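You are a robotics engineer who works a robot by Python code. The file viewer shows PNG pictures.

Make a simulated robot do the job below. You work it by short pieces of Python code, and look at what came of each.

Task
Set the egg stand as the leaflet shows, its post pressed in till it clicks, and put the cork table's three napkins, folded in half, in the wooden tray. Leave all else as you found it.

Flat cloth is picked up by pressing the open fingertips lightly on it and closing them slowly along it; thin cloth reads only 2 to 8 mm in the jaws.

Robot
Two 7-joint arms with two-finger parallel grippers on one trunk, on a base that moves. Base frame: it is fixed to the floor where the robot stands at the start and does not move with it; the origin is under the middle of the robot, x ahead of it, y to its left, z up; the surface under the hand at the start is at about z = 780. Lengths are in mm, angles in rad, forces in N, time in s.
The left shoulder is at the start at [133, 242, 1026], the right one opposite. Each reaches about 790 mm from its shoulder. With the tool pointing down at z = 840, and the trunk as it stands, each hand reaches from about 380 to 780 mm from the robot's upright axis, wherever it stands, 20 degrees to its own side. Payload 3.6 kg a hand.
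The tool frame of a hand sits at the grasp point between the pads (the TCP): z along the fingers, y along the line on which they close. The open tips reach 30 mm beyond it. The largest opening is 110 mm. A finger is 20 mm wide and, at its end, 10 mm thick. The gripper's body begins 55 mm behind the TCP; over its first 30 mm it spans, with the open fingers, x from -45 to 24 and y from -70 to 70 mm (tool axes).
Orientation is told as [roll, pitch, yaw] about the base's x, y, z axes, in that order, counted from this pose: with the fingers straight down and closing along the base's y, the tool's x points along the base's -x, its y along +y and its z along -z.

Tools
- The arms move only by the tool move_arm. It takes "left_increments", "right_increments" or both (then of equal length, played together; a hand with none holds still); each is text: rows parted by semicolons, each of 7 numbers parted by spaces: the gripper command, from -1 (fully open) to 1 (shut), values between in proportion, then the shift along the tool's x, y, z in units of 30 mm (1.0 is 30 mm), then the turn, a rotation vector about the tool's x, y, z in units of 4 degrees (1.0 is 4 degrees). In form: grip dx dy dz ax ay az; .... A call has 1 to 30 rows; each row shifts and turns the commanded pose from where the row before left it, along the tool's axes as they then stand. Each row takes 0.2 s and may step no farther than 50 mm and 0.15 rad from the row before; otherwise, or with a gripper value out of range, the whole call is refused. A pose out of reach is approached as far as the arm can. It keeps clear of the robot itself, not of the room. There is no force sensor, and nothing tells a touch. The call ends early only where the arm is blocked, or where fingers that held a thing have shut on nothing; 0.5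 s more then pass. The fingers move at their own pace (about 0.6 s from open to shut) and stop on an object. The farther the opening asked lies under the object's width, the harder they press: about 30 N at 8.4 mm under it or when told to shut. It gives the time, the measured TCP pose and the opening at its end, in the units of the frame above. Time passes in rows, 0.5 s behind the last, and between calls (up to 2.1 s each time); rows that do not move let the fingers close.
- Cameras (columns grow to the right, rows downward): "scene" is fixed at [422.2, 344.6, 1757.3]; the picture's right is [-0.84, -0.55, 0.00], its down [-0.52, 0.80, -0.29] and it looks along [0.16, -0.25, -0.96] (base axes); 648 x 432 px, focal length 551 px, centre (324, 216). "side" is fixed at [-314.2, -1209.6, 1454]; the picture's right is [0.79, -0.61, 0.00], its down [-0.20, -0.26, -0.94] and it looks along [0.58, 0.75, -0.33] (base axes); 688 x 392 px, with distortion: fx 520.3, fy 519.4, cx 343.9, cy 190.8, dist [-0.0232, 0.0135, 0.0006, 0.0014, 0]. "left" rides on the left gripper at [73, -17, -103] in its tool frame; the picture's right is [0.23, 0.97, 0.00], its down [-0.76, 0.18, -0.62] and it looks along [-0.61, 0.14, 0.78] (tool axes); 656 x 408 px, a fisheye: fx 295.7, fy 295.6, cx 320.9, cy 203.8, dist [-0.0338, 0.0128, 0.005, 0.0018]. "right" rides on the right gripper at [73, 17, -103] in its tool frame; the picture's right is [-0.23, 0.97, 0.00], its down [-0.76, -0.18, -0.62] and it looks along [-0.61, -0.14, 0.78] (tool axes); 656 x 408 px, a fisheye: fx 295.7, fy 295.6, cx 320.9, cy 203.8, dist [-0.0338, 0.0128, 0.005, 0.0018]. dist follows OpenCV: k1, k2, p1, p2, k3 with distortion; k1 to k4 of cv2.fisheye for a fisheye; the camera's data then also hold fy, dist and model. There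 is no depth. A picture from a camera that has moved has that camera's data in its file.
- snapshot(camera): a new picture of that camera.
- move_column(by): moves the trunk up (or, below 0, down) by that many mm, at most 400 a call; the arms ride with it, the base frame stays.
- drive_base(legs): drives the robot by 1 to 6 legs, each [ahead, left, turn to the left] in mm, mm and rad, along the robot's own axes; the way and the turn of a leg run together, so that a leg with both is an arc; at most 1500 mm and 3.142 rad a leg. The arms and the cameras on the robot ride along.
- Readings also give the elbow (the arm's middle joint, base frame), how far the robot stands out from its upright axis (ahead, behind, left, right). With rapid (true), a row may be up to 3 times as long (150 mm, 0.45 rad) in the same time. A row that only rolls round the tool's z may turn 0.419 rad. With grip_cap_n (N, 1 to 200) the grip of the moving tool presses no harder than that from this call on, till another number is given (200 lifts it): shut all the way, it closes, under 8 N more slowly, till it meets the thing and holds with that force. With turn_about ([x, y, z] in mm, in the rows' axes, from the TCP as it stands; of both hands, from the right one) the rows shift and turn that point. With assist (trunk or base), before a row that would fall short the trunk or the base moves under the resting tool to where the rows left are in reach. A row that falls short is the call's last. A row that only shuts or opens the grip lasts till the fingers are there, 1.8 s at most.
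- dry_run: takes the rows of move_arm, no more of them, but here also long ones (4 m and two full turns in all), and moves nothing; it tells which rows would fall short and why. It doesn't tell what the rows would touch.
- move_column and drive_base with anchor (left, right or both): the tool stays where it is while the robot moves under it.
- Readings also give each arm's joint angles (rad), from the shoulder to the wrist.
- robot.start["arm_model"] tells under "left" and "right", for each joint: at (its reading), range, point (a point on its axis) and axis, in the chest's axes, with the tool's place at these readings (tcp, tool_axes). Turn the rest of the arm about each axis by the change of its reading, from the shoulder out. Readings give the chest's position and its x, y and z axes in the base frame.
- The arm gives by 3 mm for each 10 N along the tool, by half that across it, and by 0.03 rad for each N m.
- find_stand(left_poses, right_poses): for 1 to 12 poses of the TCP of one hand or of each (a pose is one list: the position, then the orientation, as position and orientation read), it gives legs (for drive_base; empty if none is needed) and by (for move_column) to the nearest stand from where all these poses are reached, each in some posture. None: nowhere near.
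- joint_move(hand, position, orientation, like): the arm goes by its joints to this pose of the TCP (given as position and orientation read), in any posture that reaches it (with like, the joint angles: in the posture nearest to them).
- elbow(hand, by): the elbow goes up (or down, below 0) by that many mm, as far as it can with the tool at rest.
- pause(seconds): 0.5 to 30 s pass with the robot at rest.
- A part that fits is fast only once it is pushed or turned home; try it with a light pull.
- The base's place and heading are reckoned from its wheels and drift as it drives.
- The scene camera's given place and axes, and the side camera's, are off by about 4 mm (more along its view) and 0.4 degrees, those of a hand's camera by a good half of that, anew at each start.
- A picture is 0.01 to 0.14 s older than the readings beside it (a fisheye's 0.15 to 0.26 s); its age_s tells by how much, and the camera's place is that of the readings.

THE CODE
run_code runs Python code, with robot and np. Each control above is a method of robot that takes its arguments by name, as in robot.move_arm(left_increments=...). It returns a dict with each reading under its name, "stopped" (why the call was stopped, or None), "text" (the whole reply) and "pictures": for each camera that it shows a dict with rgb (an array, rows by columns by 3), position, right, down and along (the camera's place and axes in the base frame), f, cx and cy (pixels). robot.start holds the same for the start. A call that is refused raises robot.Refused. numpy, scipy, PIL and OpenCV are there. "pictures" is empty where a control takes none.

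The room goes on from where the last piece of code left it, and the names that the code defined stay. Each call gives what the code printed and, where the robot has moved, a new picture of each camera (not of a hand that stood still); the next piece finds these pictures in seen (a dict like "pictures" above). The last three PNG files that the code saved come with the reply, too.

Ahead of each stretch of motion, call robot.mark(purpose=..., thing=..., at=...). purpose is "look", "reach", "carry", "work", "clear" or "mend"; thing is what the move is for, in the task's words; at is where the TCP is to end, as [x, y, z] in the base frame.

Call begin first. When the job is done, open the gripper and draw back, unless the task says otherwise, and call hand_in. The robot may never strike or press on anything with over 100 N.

Request:
begin()

```text
The code runs in /workdir/runs/start0.
time_s: 0.0
left_position: [340.7, 72.3, 943.2]
left_orientation: [0.003, -0.002, 0.009]
left_width: 109.9
left_joint angles: [2.447, 0.463, -1.637, 2.342, 2.552, -1.642, 2.314]
left_elbow: [383.1, 355.1, 1178.1]
right_position: [473.3, -321.9, 953.1]
right_orientation: [0.002, -0.009, -0.002]
right_width: 109.9
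right_joint angles: [2.712, 1.121, -2.159, 2.032, 2.55, -1.913, 1.429]
right_elbow: [252.9, -512.0, 1129.9]
trunk travel left (down, up): [-146.0, 617.0]
robot x, y, heading: [0.7, -1.1, -0.0]
stands out: [520.0, 270.0, 420.0, 580.0]
chest position: [115.1, 0.0, 1032.4]
chest axes: [[0.9479, 0.0, -0.3185], [0.0, 1.0, 0.0001], [0.3185, -0.0001, 0.9479]]
at 0 s; pictures: scene, right, left, side
```

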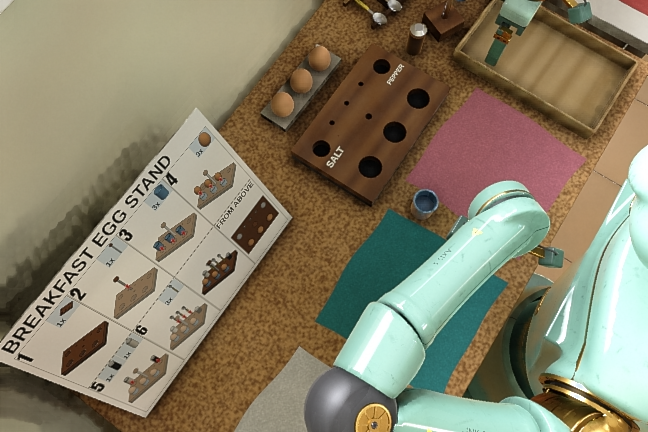

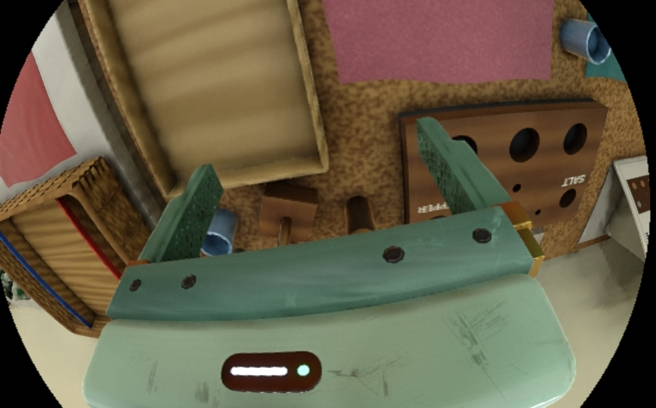

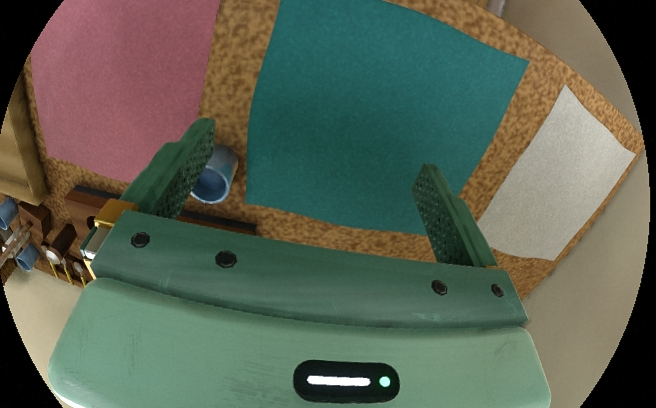

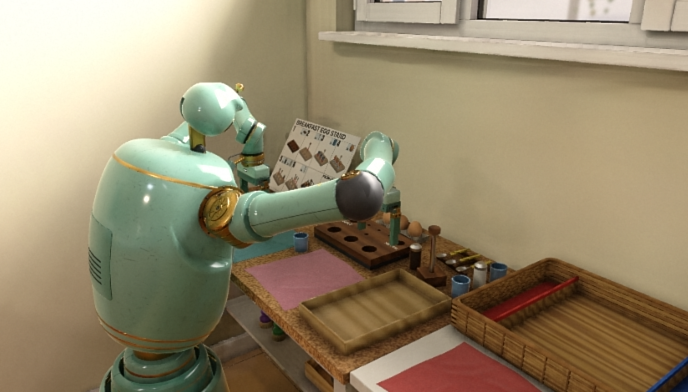

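```python
import cv2, os
from PIL import Image
print(robot.start.keys())
P=robot.start['pictures']
for k,v in P.items():
    print(k,{a:(b if a!='rgb' else b.shape) for a,b in v.items()})
print(robot.start['arm_model'])
def crop(pic,x0,y0,x1,y1,s,name):
    im=pic['rgb'] if isinstance(pic,dict) else pic
    c=im[y0:y1,x0:x1]
    c=cv2.resize(c,None,fx=s,fy=s,interpolation=cv2.INTER_CUBIC)
    Image.fromarray(c).save(name)
crop(P['scene'],0,100,300,432,4,'a.png')
crop(P['scene'],240,0,648,240,3,'b.png')
crop(P['side'],230,100,560,392,4,'c.png')
print(os.getcwd(), os.listdir('.'))
```

```text
dict_keys(['stopped', 'text', 'time_s', 'left_position', 'left_orientation', 'left_width', 'left_joint angles', 'left_elbow', 'right_position', 'right_orientation', 'right_width', 'right_joint angles', 'right_elbow', 'trunk travel left (down, up)', 'robot x, y, heading', 'stands out', 'chest position', 'chest axes', 'pictures', 'arm_model'])
scene {'position': array([ 422.2,  344.6, 1757.3]), 'right': array([-0.8382, -0.5454,  0.    ]), 'down': array([-0.5213,  0.8011, -0.2941]), 'along': array([ 0.1604, -0.2465, -0.9558]), 'f': 550.9, 'cx': 324.0, 'cy': 216.0, 'age_s': 0.042, 'rgb': (432, 648, 3)}
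right {'position': array([ 398. , -303.7, 1054.6]), 'right': array([0.2305, 0.9731, 0.0039]), 'down': array([ 0.7549, -0.1813,  0.6303]), 'along': array([ 0.614 , -0.1424, -0.7764]), 'f': 295.7, 'cx': 320.9, 'cy': 203.8, 'fy': 295.6, 'dist': array([-0.0338,  0.0128,  0.005 ,  0.0018]), 'model': 'fisheye', 'age_s': 0.247, 'rgb': (408, 656, 3)}
left {'position': array([ 268.1,   54.7, 1044.8]), 'right': array([-0.2341,  0.9723,  0.0029]), 'down': array([0.7589, 0.1809, 0.6256]), 'along': array([ 0.6077,  0.1487, -0.7802]), 'f': 295.7, 'cx': 320.9, 'cy': 203.8, 'fy': 295.6, 'dist': array([-0.0338,  0.0128,  0.005 ,  0.0018]), 'model': 'fisheye', 'age_s': 0.239, 'rgb': (408, 656, 3)}
side {'position': array([ -314.2, -1209.6,  1454. ]), 'right': array([ 0.7926, -0.6098,  0.    ]), 'down': array([-0.2013, -0.2617, -0.9439]), 'along': array([ 0.5756,  0.7481, -0.3302]), 'f': 520.3, 'cx': 343.9, 'cy': 190.8, 'fy': 519.4, 'dist': array([-0.0232,  0.0135,  0.0006,  0.0014,  0.    ]), 'model': 'radial', 'age_s': 0.034, 'rgb': (392, 688, 3)}
{'left': {'at': [2.4466, 0.46164, -1.63747, 2.34206, 2.55185, -1.64253, 2.31483], 'range': [[-1.15192, 2.96706], [-0.40143, 2.56563], [-2.56563, 2.56563], [0.03491, 2.51327], [-2.86234, 2.86234], [-2.86234, 2.86234], [-3.00197, 3.00197]], 'point': [[19.3, 173.8, 0.1], [19.3, 241.8, 0.1], [72.9, 283.5, 64.5], [207.8, 354.8, 223.4], [212.0, 258.3, 219.5], [180.9, 72.0, 167.6], [198.5, 72.3, 115.5]], 'axis': [[0.0, -1.0, 0.0001], [-0.7685, 0.0001, 0.6399], [-0.5729, -0.4455, -0.688], [0.7478, 0.0595, -0.6613], [0.1587, 0.9511, 0.2651], [-0.7693, 0.5788, 0.2705], [-0.3201, -0.0041, 0.9474]], 'slides': [False, False, False, False, False, False, False], 'tcp': [241.7, 72.8, -12.4], 'tool_axes': [[-0.9474, -0.0086, -0.3201], [-0.0095, 1.0, 0.0011], [0.3201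, 0.0041, -0.9474]]}, 'right': {'at': [2.71259, 1.1205, -2.15827, 2.03191, 2.54975, -1.91288, 1.4296], 'range': [[-1.15192, 2.96706], [-0.40143, 2.56563], [-2.56563, 2.56563], [0.03491, 2.51327], [-2.86234, 2.86234], [-2.86234, 2.86234], [-3.00197, 3.00197]], 'point': [[19.3, -173.6, 0.1], [19.3, -241.6, 0.1], [36.2, -325.9, 37.2], [99.4, -511.9, 136.8], [174.6, -463.9, 174.0], [301.9, -322.0, 218.7], [319.9, -321.8, 166.7]], 'axis': [[0.0, -1.0, 0.0001], [0.9096, -0.0001, -0.4154], [0.1807, -0.9003, 0.3959], [-0.5498, 0.2413, 0.7997], [0.6499, 0.7249, 0.2281], [0.9737, -0.1225, -0.1923], [0.3274, 0.002, -0.9449]], 'slides': [False, False, False, False, False, False, False], 'tcp': [364.1, -321.6, 39.2], 'tool_axes': [[-0.9449, 0.002, -0.3273], [0.0012, 1.0, 0.0025], [0.3274, 0.002, -0.9449]]}}
/workdir/runs/start0 ['now.json', '.link', '.new', 'a.png', '.mark', 'c.png', '.shown', 'printed.txt', 'pics', 'b.png']
at 0 s; pictures: a.png, b.png, c.png
```

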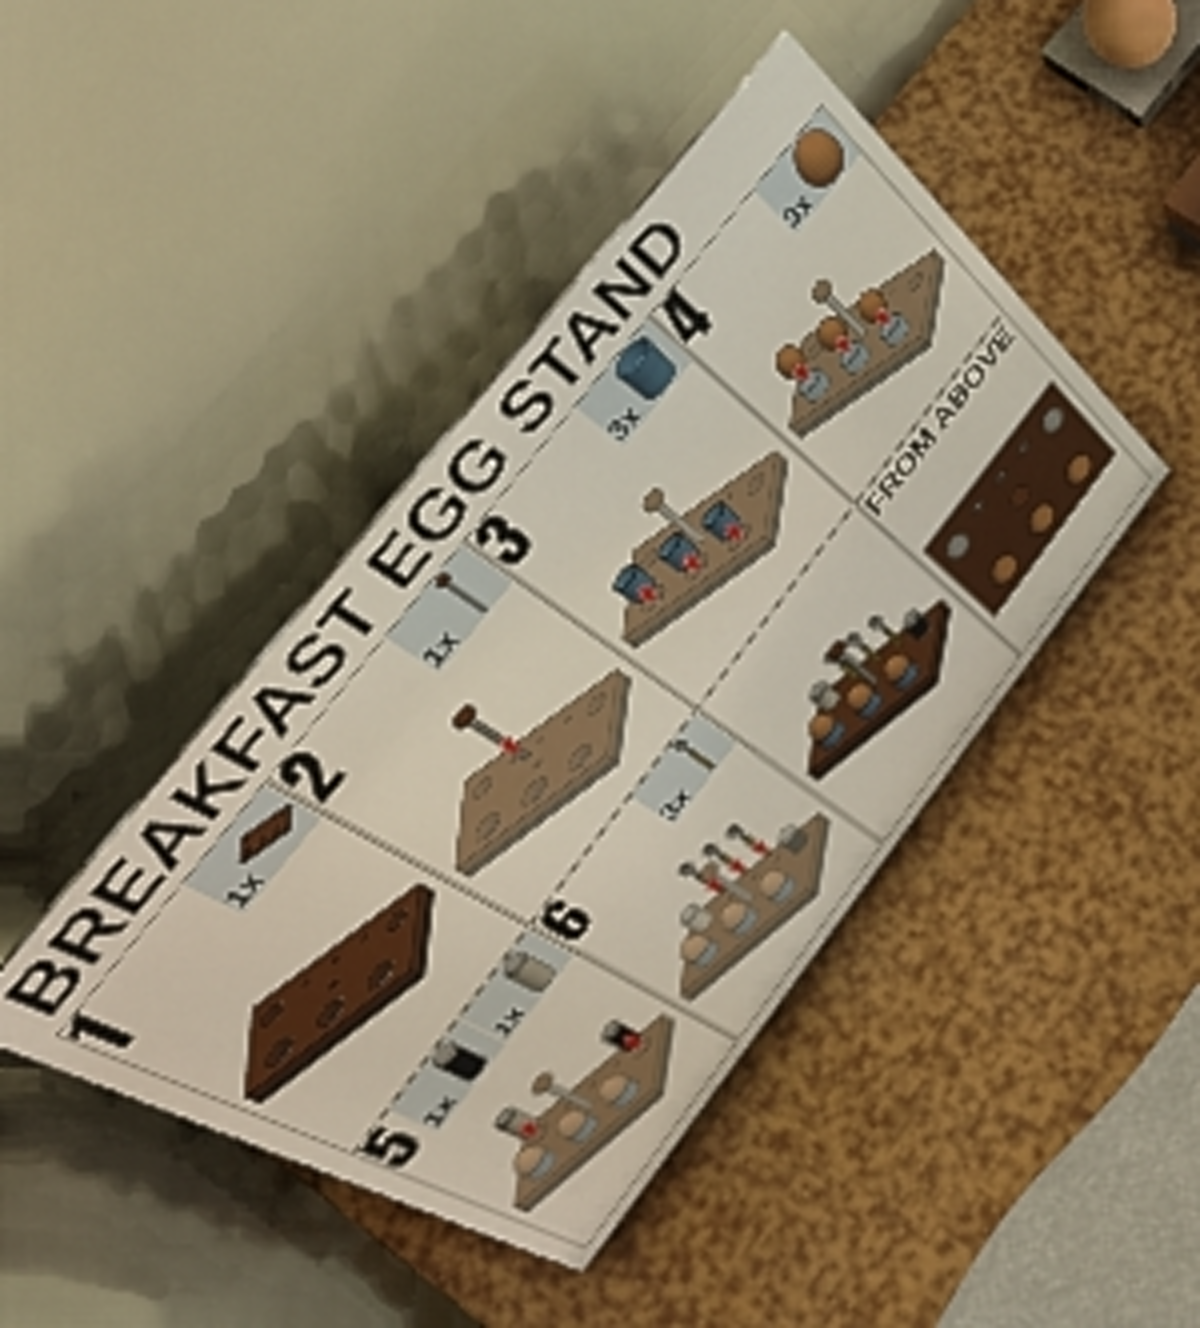

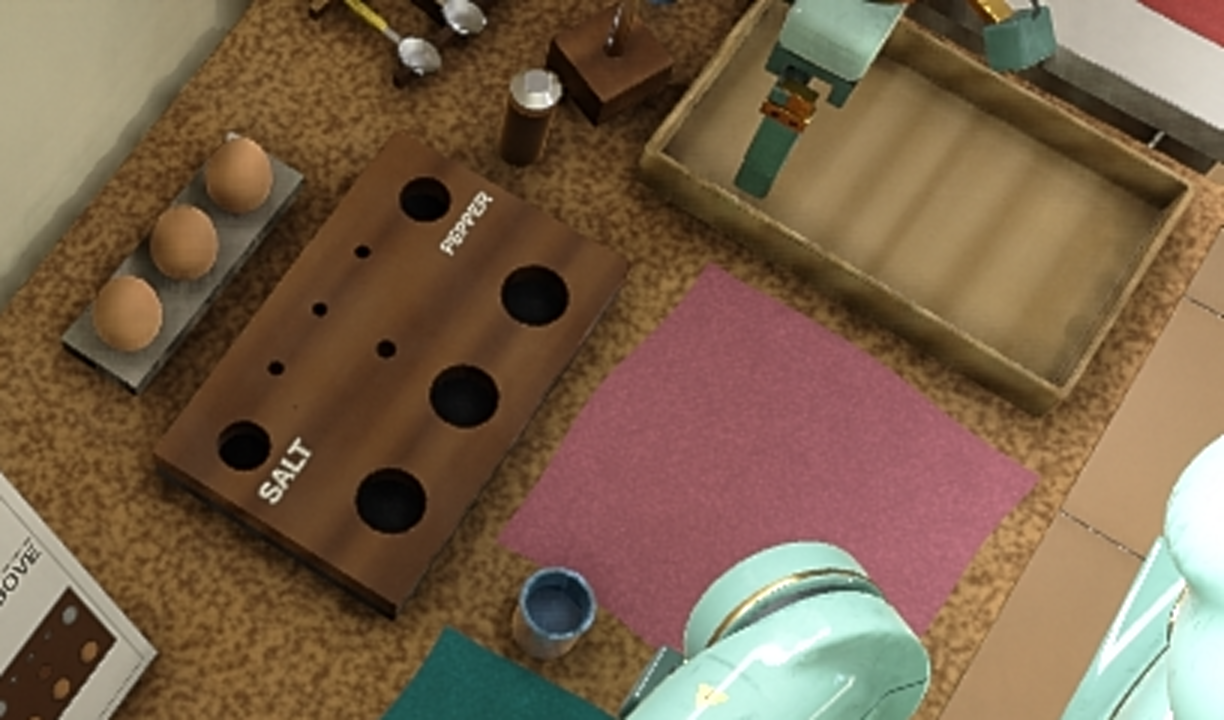

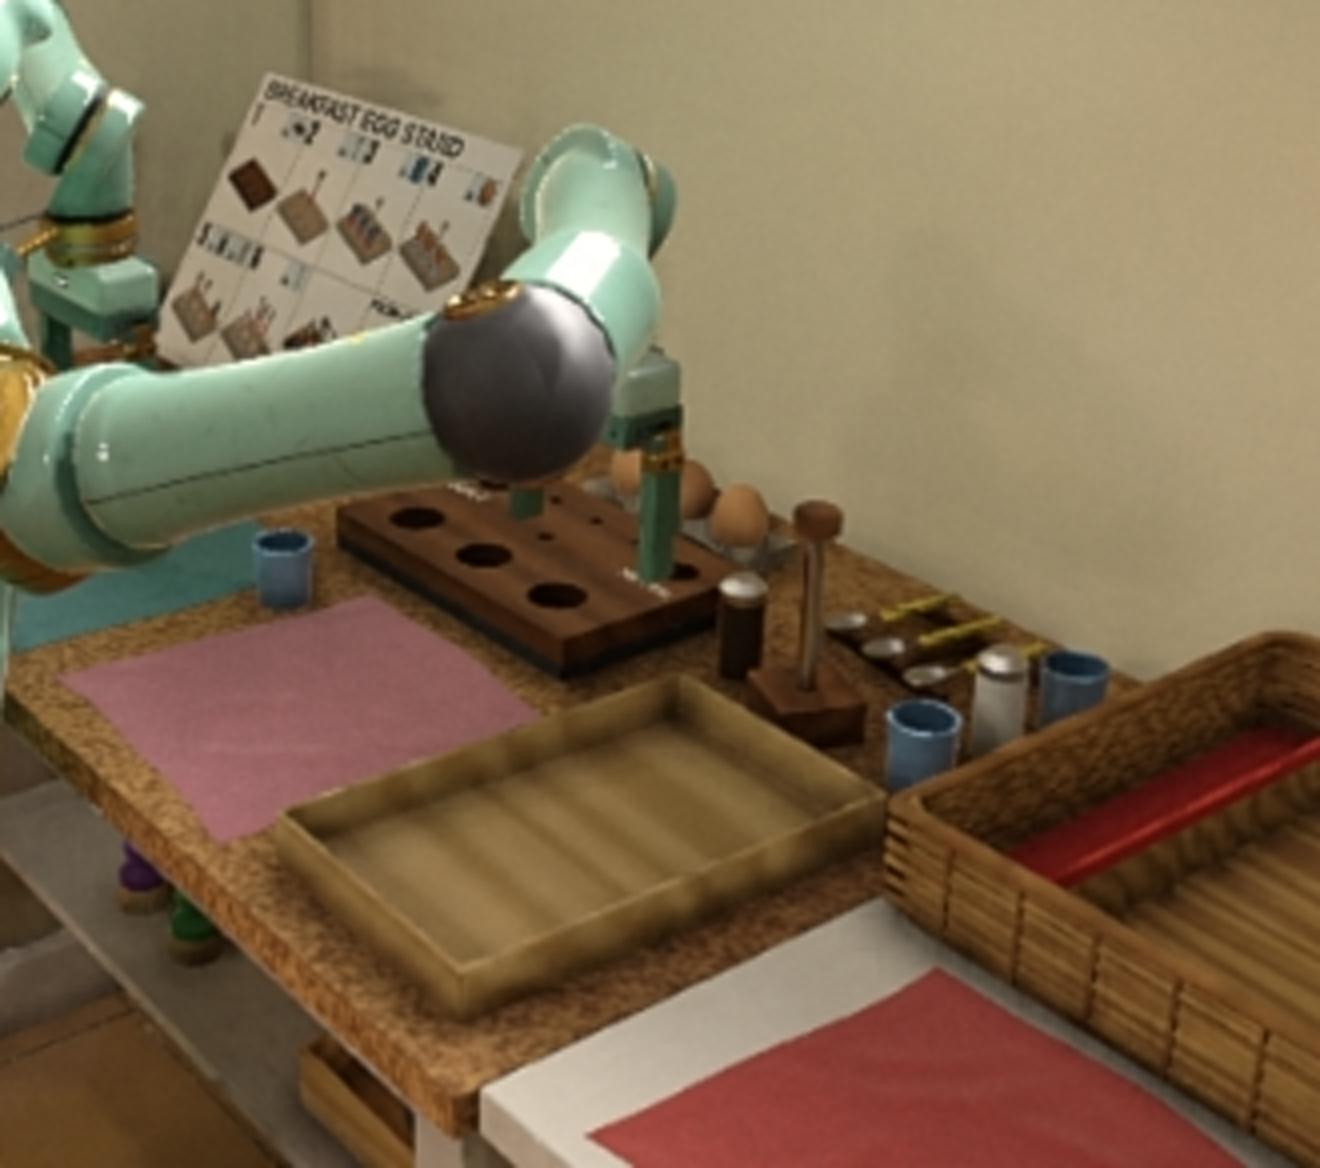

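```python
from scipy.spatial.transform import Rotation as Rot
def camR(p): return np.array([p['right'],p['down'],p['along']],float)
def proj(p,X):
    X=np.asarray(X,float); sh=X.shape[:-1]
    c=(X.reshape(-1,3)-p['position'])@camR(p).T
    fx=p['f']; fy=p.get('fy',fx); m=p.get('model')
    if m=='fisheye':
        r=np.hypot(c[:,0],c[:,1]); th=np.arctan2(r,c[:,2]); k=p['dist']
        td=th*(1+k[0]*th**2+k[1]*th**4+k[2]*th**6+k[3]*th**8)
        x=td*c[:,0]/np.maximum(r,1e-9); y=td*c[:,1]/np.maximum(r,1e-9)
    else:
        x=c[:,0]/c[:,2]; y=c[:,1]/c[:,2]
        if m=='radial':
            k1,k2,p1,p2,k3=p['dist']; r2=x*x+y*y; g=1+k1*r2+k2*r2**2+k3*r2**3
            x,y=x*g+2*p1*x*y+p2*(r2+2*x*x), y*g+p1*(r2+2*y*y)+2*p2*x*y
    return np.stack([fx*x+p['cx'],fy*y+p['cy']],-1).reshape(*sh,2)
def ray(p,u,v):
    fx=p['f']; fy=p.get('fy',fx); m=p.get('model')
    x=(u-p['cx'])/fx; y=(v-p['cy'])/fy
    if m=='fisheye':
        td=np.hypot(x,y); th=td; k=p['dist']
        for _ in range(30): th=td/(1+k[0]*th**2+k[1]*th**4+k[2]*th**6+k[3]*th**8)
        c=np.array([np.sin(th)*x/max(td,1e-9),np.sin(th)*y/max(td,1e-9),np.cos(th)])
    else:
        if m=='radial':
            K=np.array([[fx,0,p['cx']],[0,fy,p['cy']],[0,0,1]])
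            x,y=cv2.undistortPoints(np.array([[[u,v]]],float),K,np.array(p['dist'],float))[0,0]
        c=np.array([x,y,1.])
    d=c@camR(p); return d/np.linalg.norm(d)
def onz(p,u,v,z):
    d=ray(p,u,v); o=np.array(p['position'],float); return o+d*(z-o[2])/d[2]
def tri(obs):
    A=np.zeros((3,3)); b=np.zeros(3); L=[]
    for p,u,v in obs:
        d=ray(p,u,v); M=np.eye(3)-np.outer(d,d); A+=M; b+=M@p['position']; L.append((M,np.array(p['position'],float)))
    X=np.linalg.solve(A,b); return X,[round(float(np.linalg.norm(M@(X-o))),1) for M,o in L]
def ortho(p,x0,x1,y0,y1,z,s=2,name=None,grid=50):
    # up = +x, left = +y
    xs=x1-(np.arange(int((x1-x0)*s))+.5)/s; ys=y1-(np.arange(int((y1-y0)*s))+.5)/s
    XX,YY=np.meshgrid(xs,ys,indexing='ij')
    uv=proj(p,np.stack([XX,YY,np.full_like(XX,z)],-1)).astype(np.float32)
    im=cv2.remap(p['rgb'],uv[...,0],uv[...,1],cv2.INTER_CUBIC)
    if grid:
        ov=im.copy()
        for x in range(int(np.ceil(x0/grid)*grid),int(x1)+1,grid):
            r=int(round((x1-x)*s-.5)); cv2.line(ov,(0,r),(im.shape[1],r),(255,255,255),1)
        for y in range(int(np.ceil(y0/grid)*grid),int(y1)+1,grid):
            c=int(round((y1-y)*s-.5)); cv2.line(ov,(c,0),(c,im.shape[0]),(255,255,255),1)
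        im=cv2.addWeighted(im,.7,ov,.3,0)
        for x in range(int(np.ceil(x0/grid)*grid),int(x1)+1,grid):
            cv2.putText(im,str(x),(2,int((x1-x)*s)-2),0,.45,(255,255,0),1)
        for y in range(int(np.ceil(y0/grid)*grid),int(y1)+1,grid):
            cv2.putText(im,str(y),(int((y1-y)*s)+2,12),0,.45,(255,255,0),1)
    if name: Image.fromarray(im).save(name)
    return im
def avg(cam,n=6):
    ps=[robot.snapshot(camera=cam)['pictures'][cam] for _ in range(n)]
    q=dict(ps[-1]); q['rgb']=np.mean([x['rgb'].astype(float) for x in ps],0).round().astype(np.uint8); return q
S0={c:avg(c,4) for c in ['scene','side','left','right']}
src=np.float32([[-6,358],[196,108],[292,217.5],[146,417]])
dst=np.float32([[0,0],[1400,0],[1400,900],[0,900]])
H=cv2.getPerspectiveTransform(src,dst)
Image.fromarray(cv2.warpPerspective(S0['scene']['rgb'],H,(1400,900),flags=cv2.INTER_LANCZOS4)).save('a.png')
ortho(S0['scene'],150,900,-550,650,780,1.2,'b.png')
ortho(S0['right'],200,900,-700,100,780,1.6,'c.png');
```

```text
at 0 s; pictures: a.png, b.png, c.png
```

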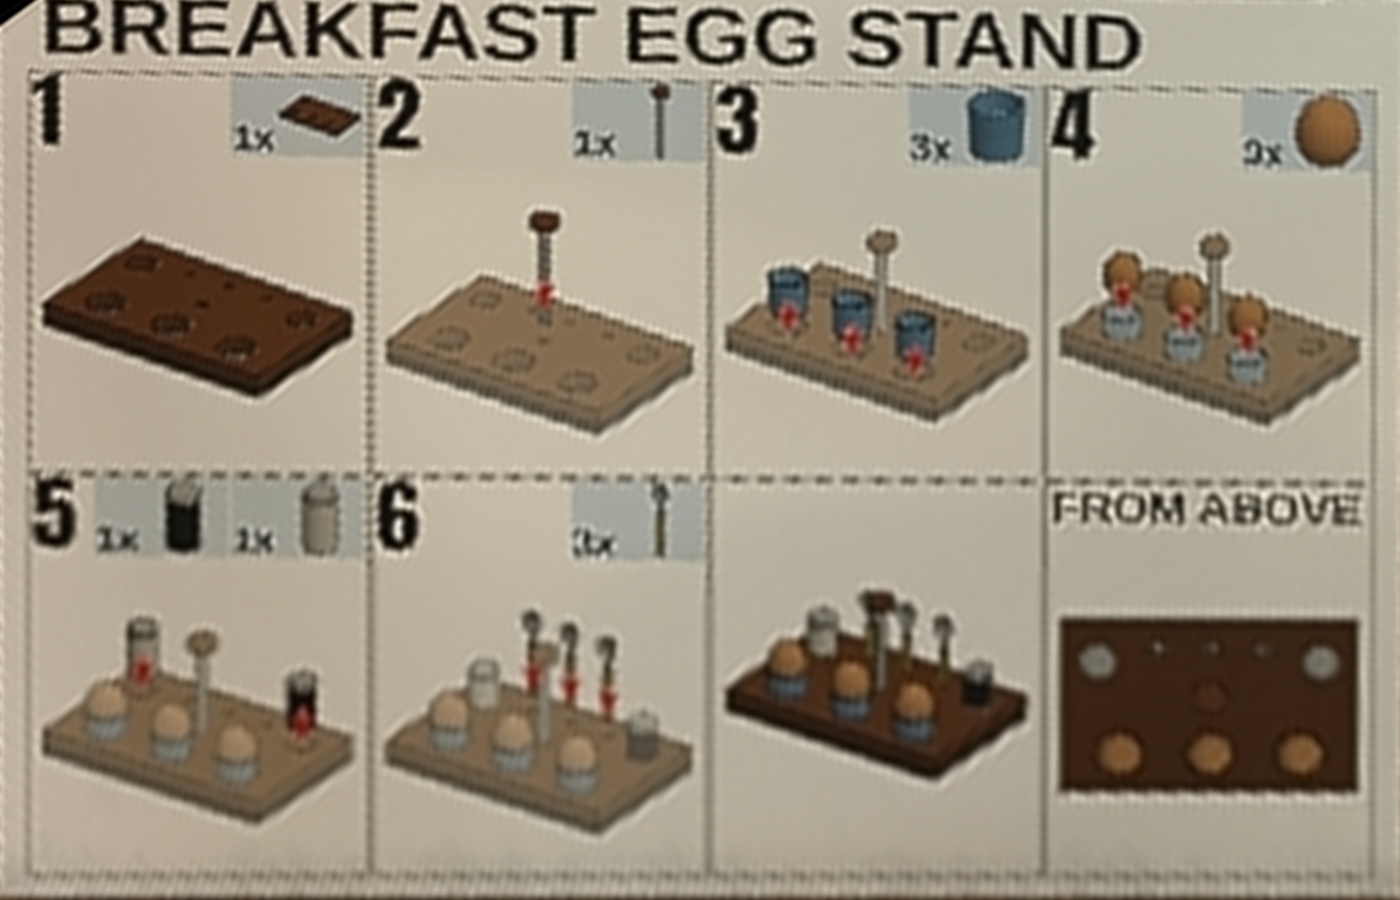

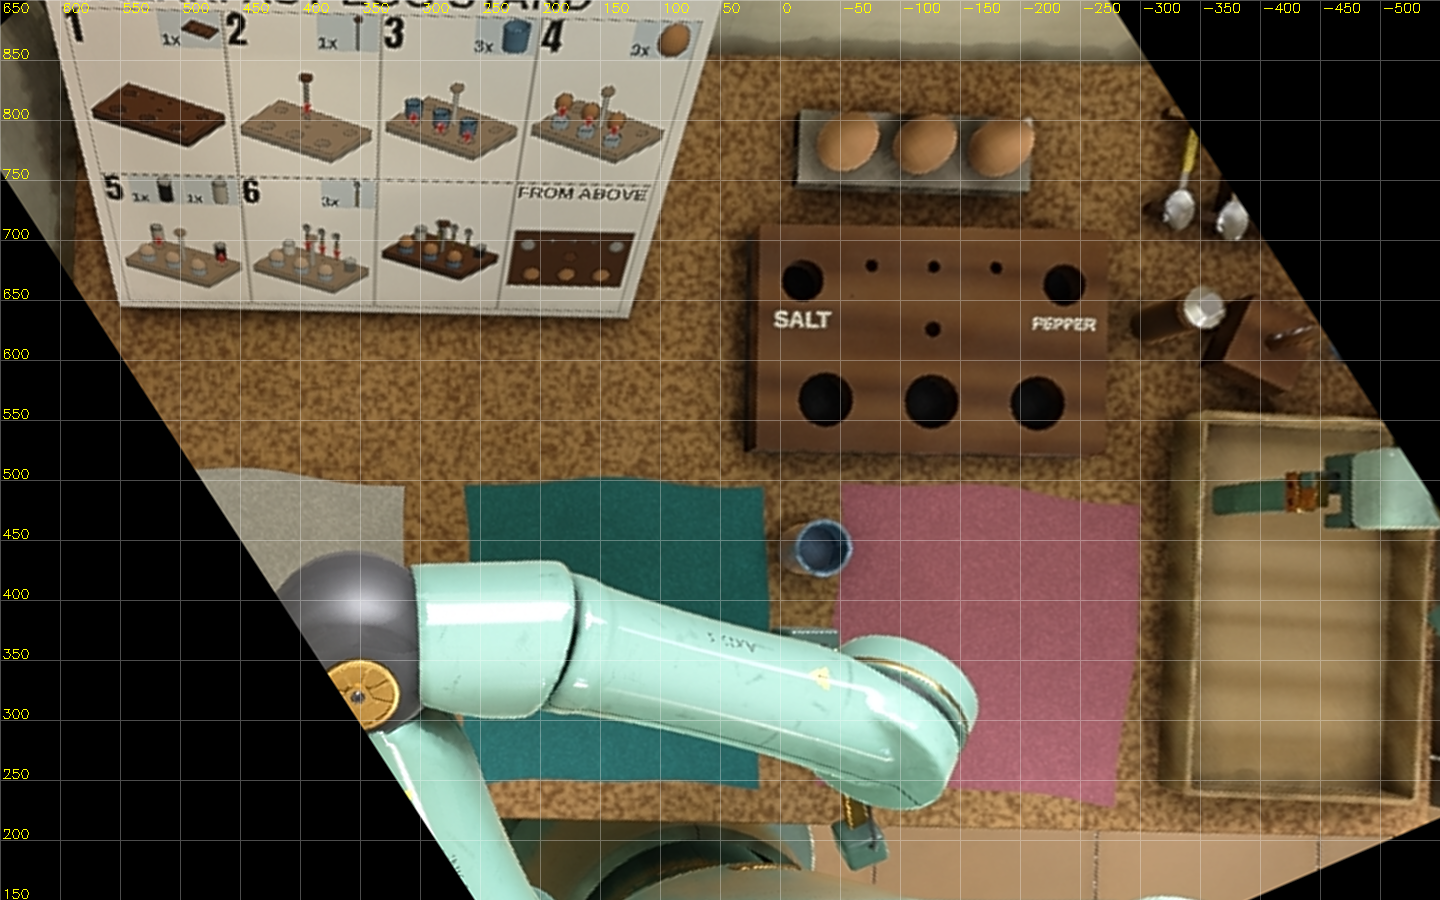

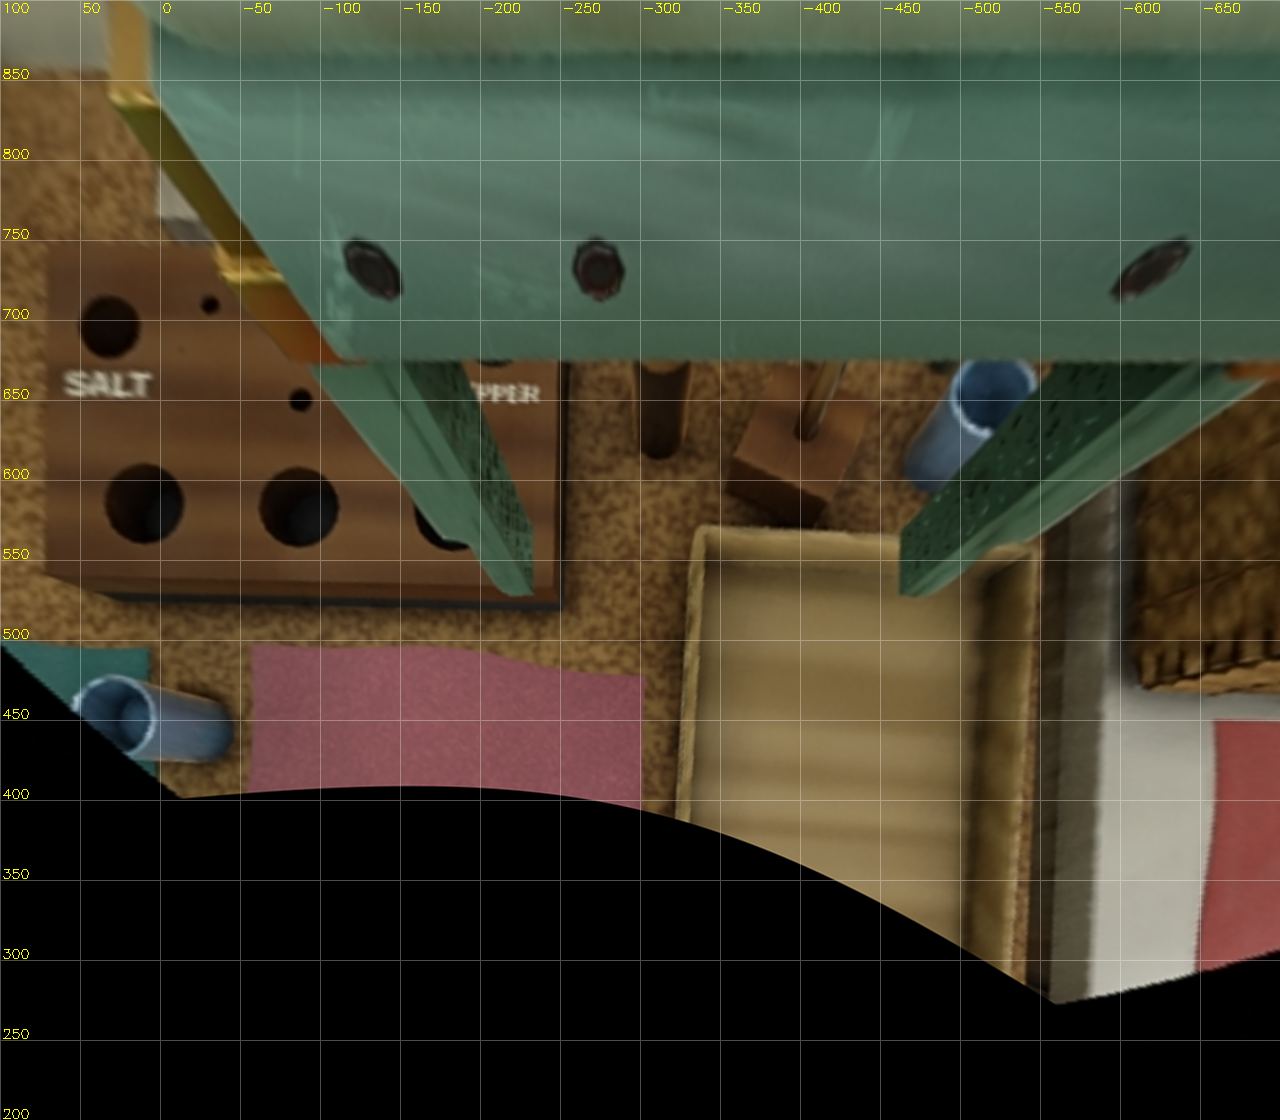

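```python
def zoom(pic,x0,y0,x1,y1,s,name,step=10,marks=None):
    im=pic['rgb']
    c=cv2.resize(im[y0:y1,x0:x1],None,fx=s,fy=s,interpolation=cv2.INTER_CUBIC)
    if step:
        for x in range(int(np.ceil(x0/step)*step),x1,step):
            X=int(round((x-x0+.5)*s-.5)); cv2.line(c,(X,0),(X,8),(255,255,0),1); cv2.putText(c,str(x),(X-12,20),0,.4,(255,255,0),1)
            for y in range(int(np.ceil(y0/step)*step),y1,step):
                Y=int(round((y-y0+.5)*s-.5)); cv2.circle(c,(X,Y),1,(0,255,255),-1)
        for y in range(int(np.ceil(y0/step)*step),y1,step):
            Y=int(round((y-y0+.5)*s-.5)); cv2.line(c,(0,Y),(8,Y),(255,255,0),1); cv2.putText(c,str(y),(10,Y+4),0,.4,(255,255,0),1)
    if marks is not None:
        for u,v in np.array(marks).reshape(-1,2):
            if np.isfinite(u) and abs(u)<5000 and abs(v)<5000:
                cv2.circle(c,(int(round((u-x0+.5)*s-.5)),int(round((v-y0+.5)*s-.5))),1,(255,0,0),-1)
    Image.fromarray(c).save(name)
zoom(S0['side'],380,205,530,315,10,'a.png')
zoom(S0['scene'],250,0,480,130,6,'b.png')
ortho(S0['left'],150,700,-300,650,780,1.5,'c.png');
```

```text
at 0 s; pictures: a.png, b.png, c.png
```

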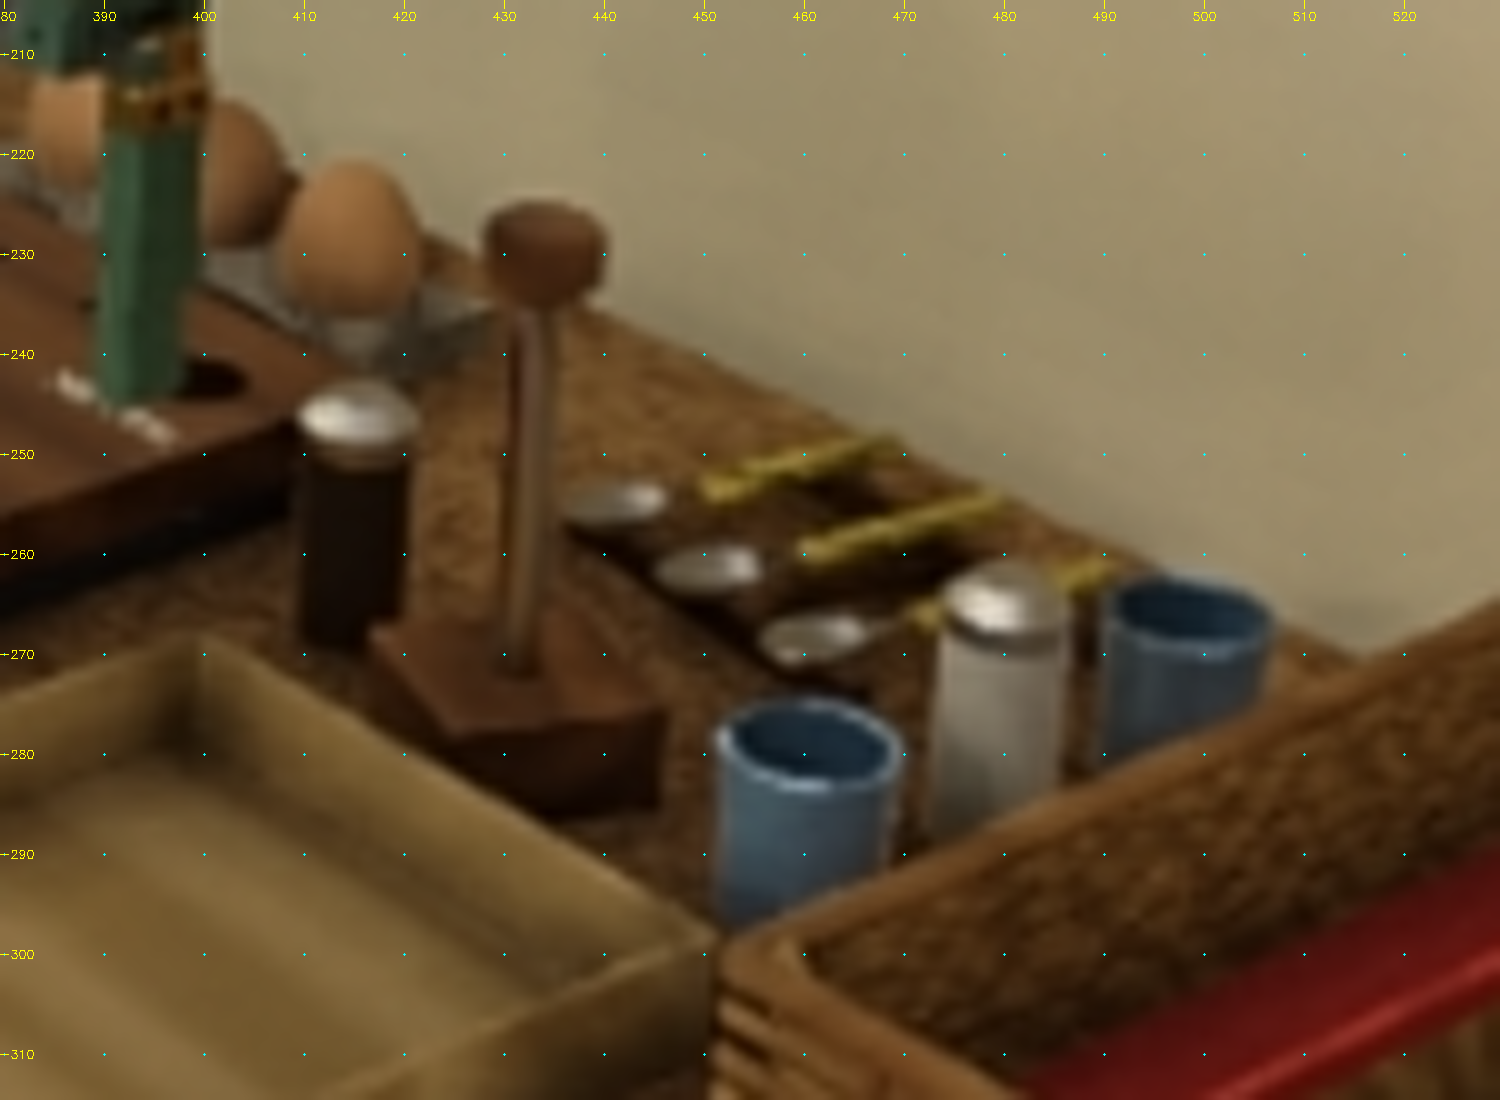

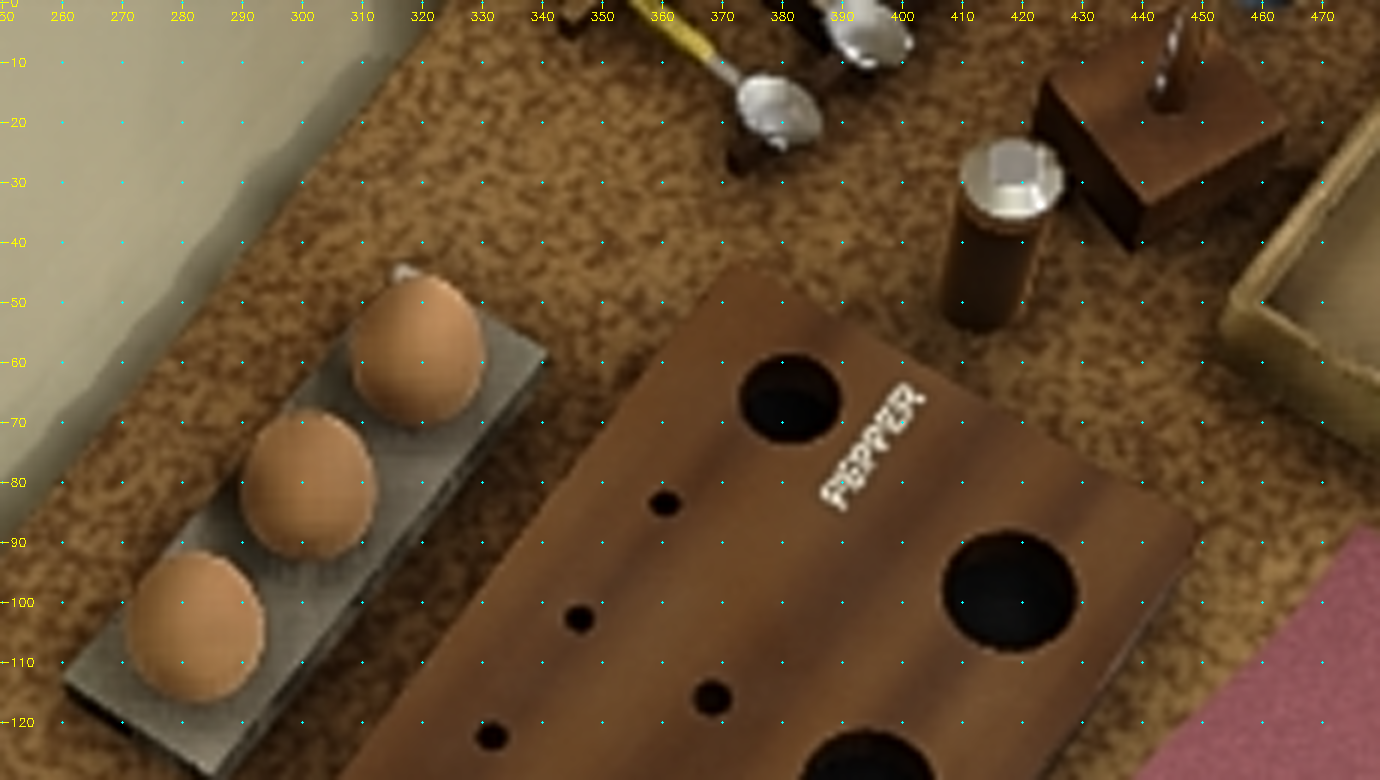

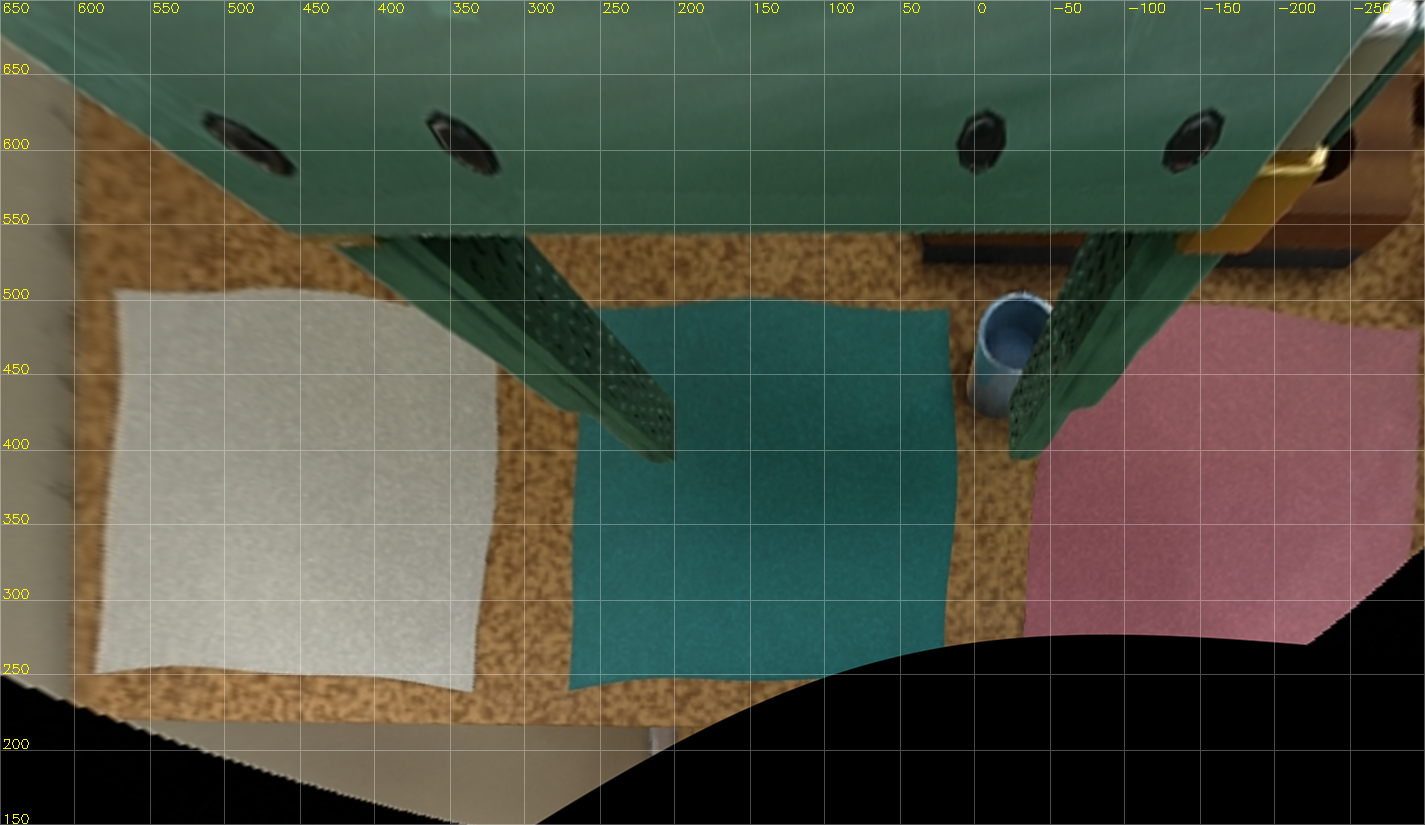

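```python
zoom(S0['right'],190,0,656,270,3,'a.png',20)
zoom(S0['side'],230,205,440,370,7,'b.png')
zoom(S0['scene'],280,60,470,235,7,'c.png')
```

```text
at 0 s; pictures: a.png, b.png, c.png
```

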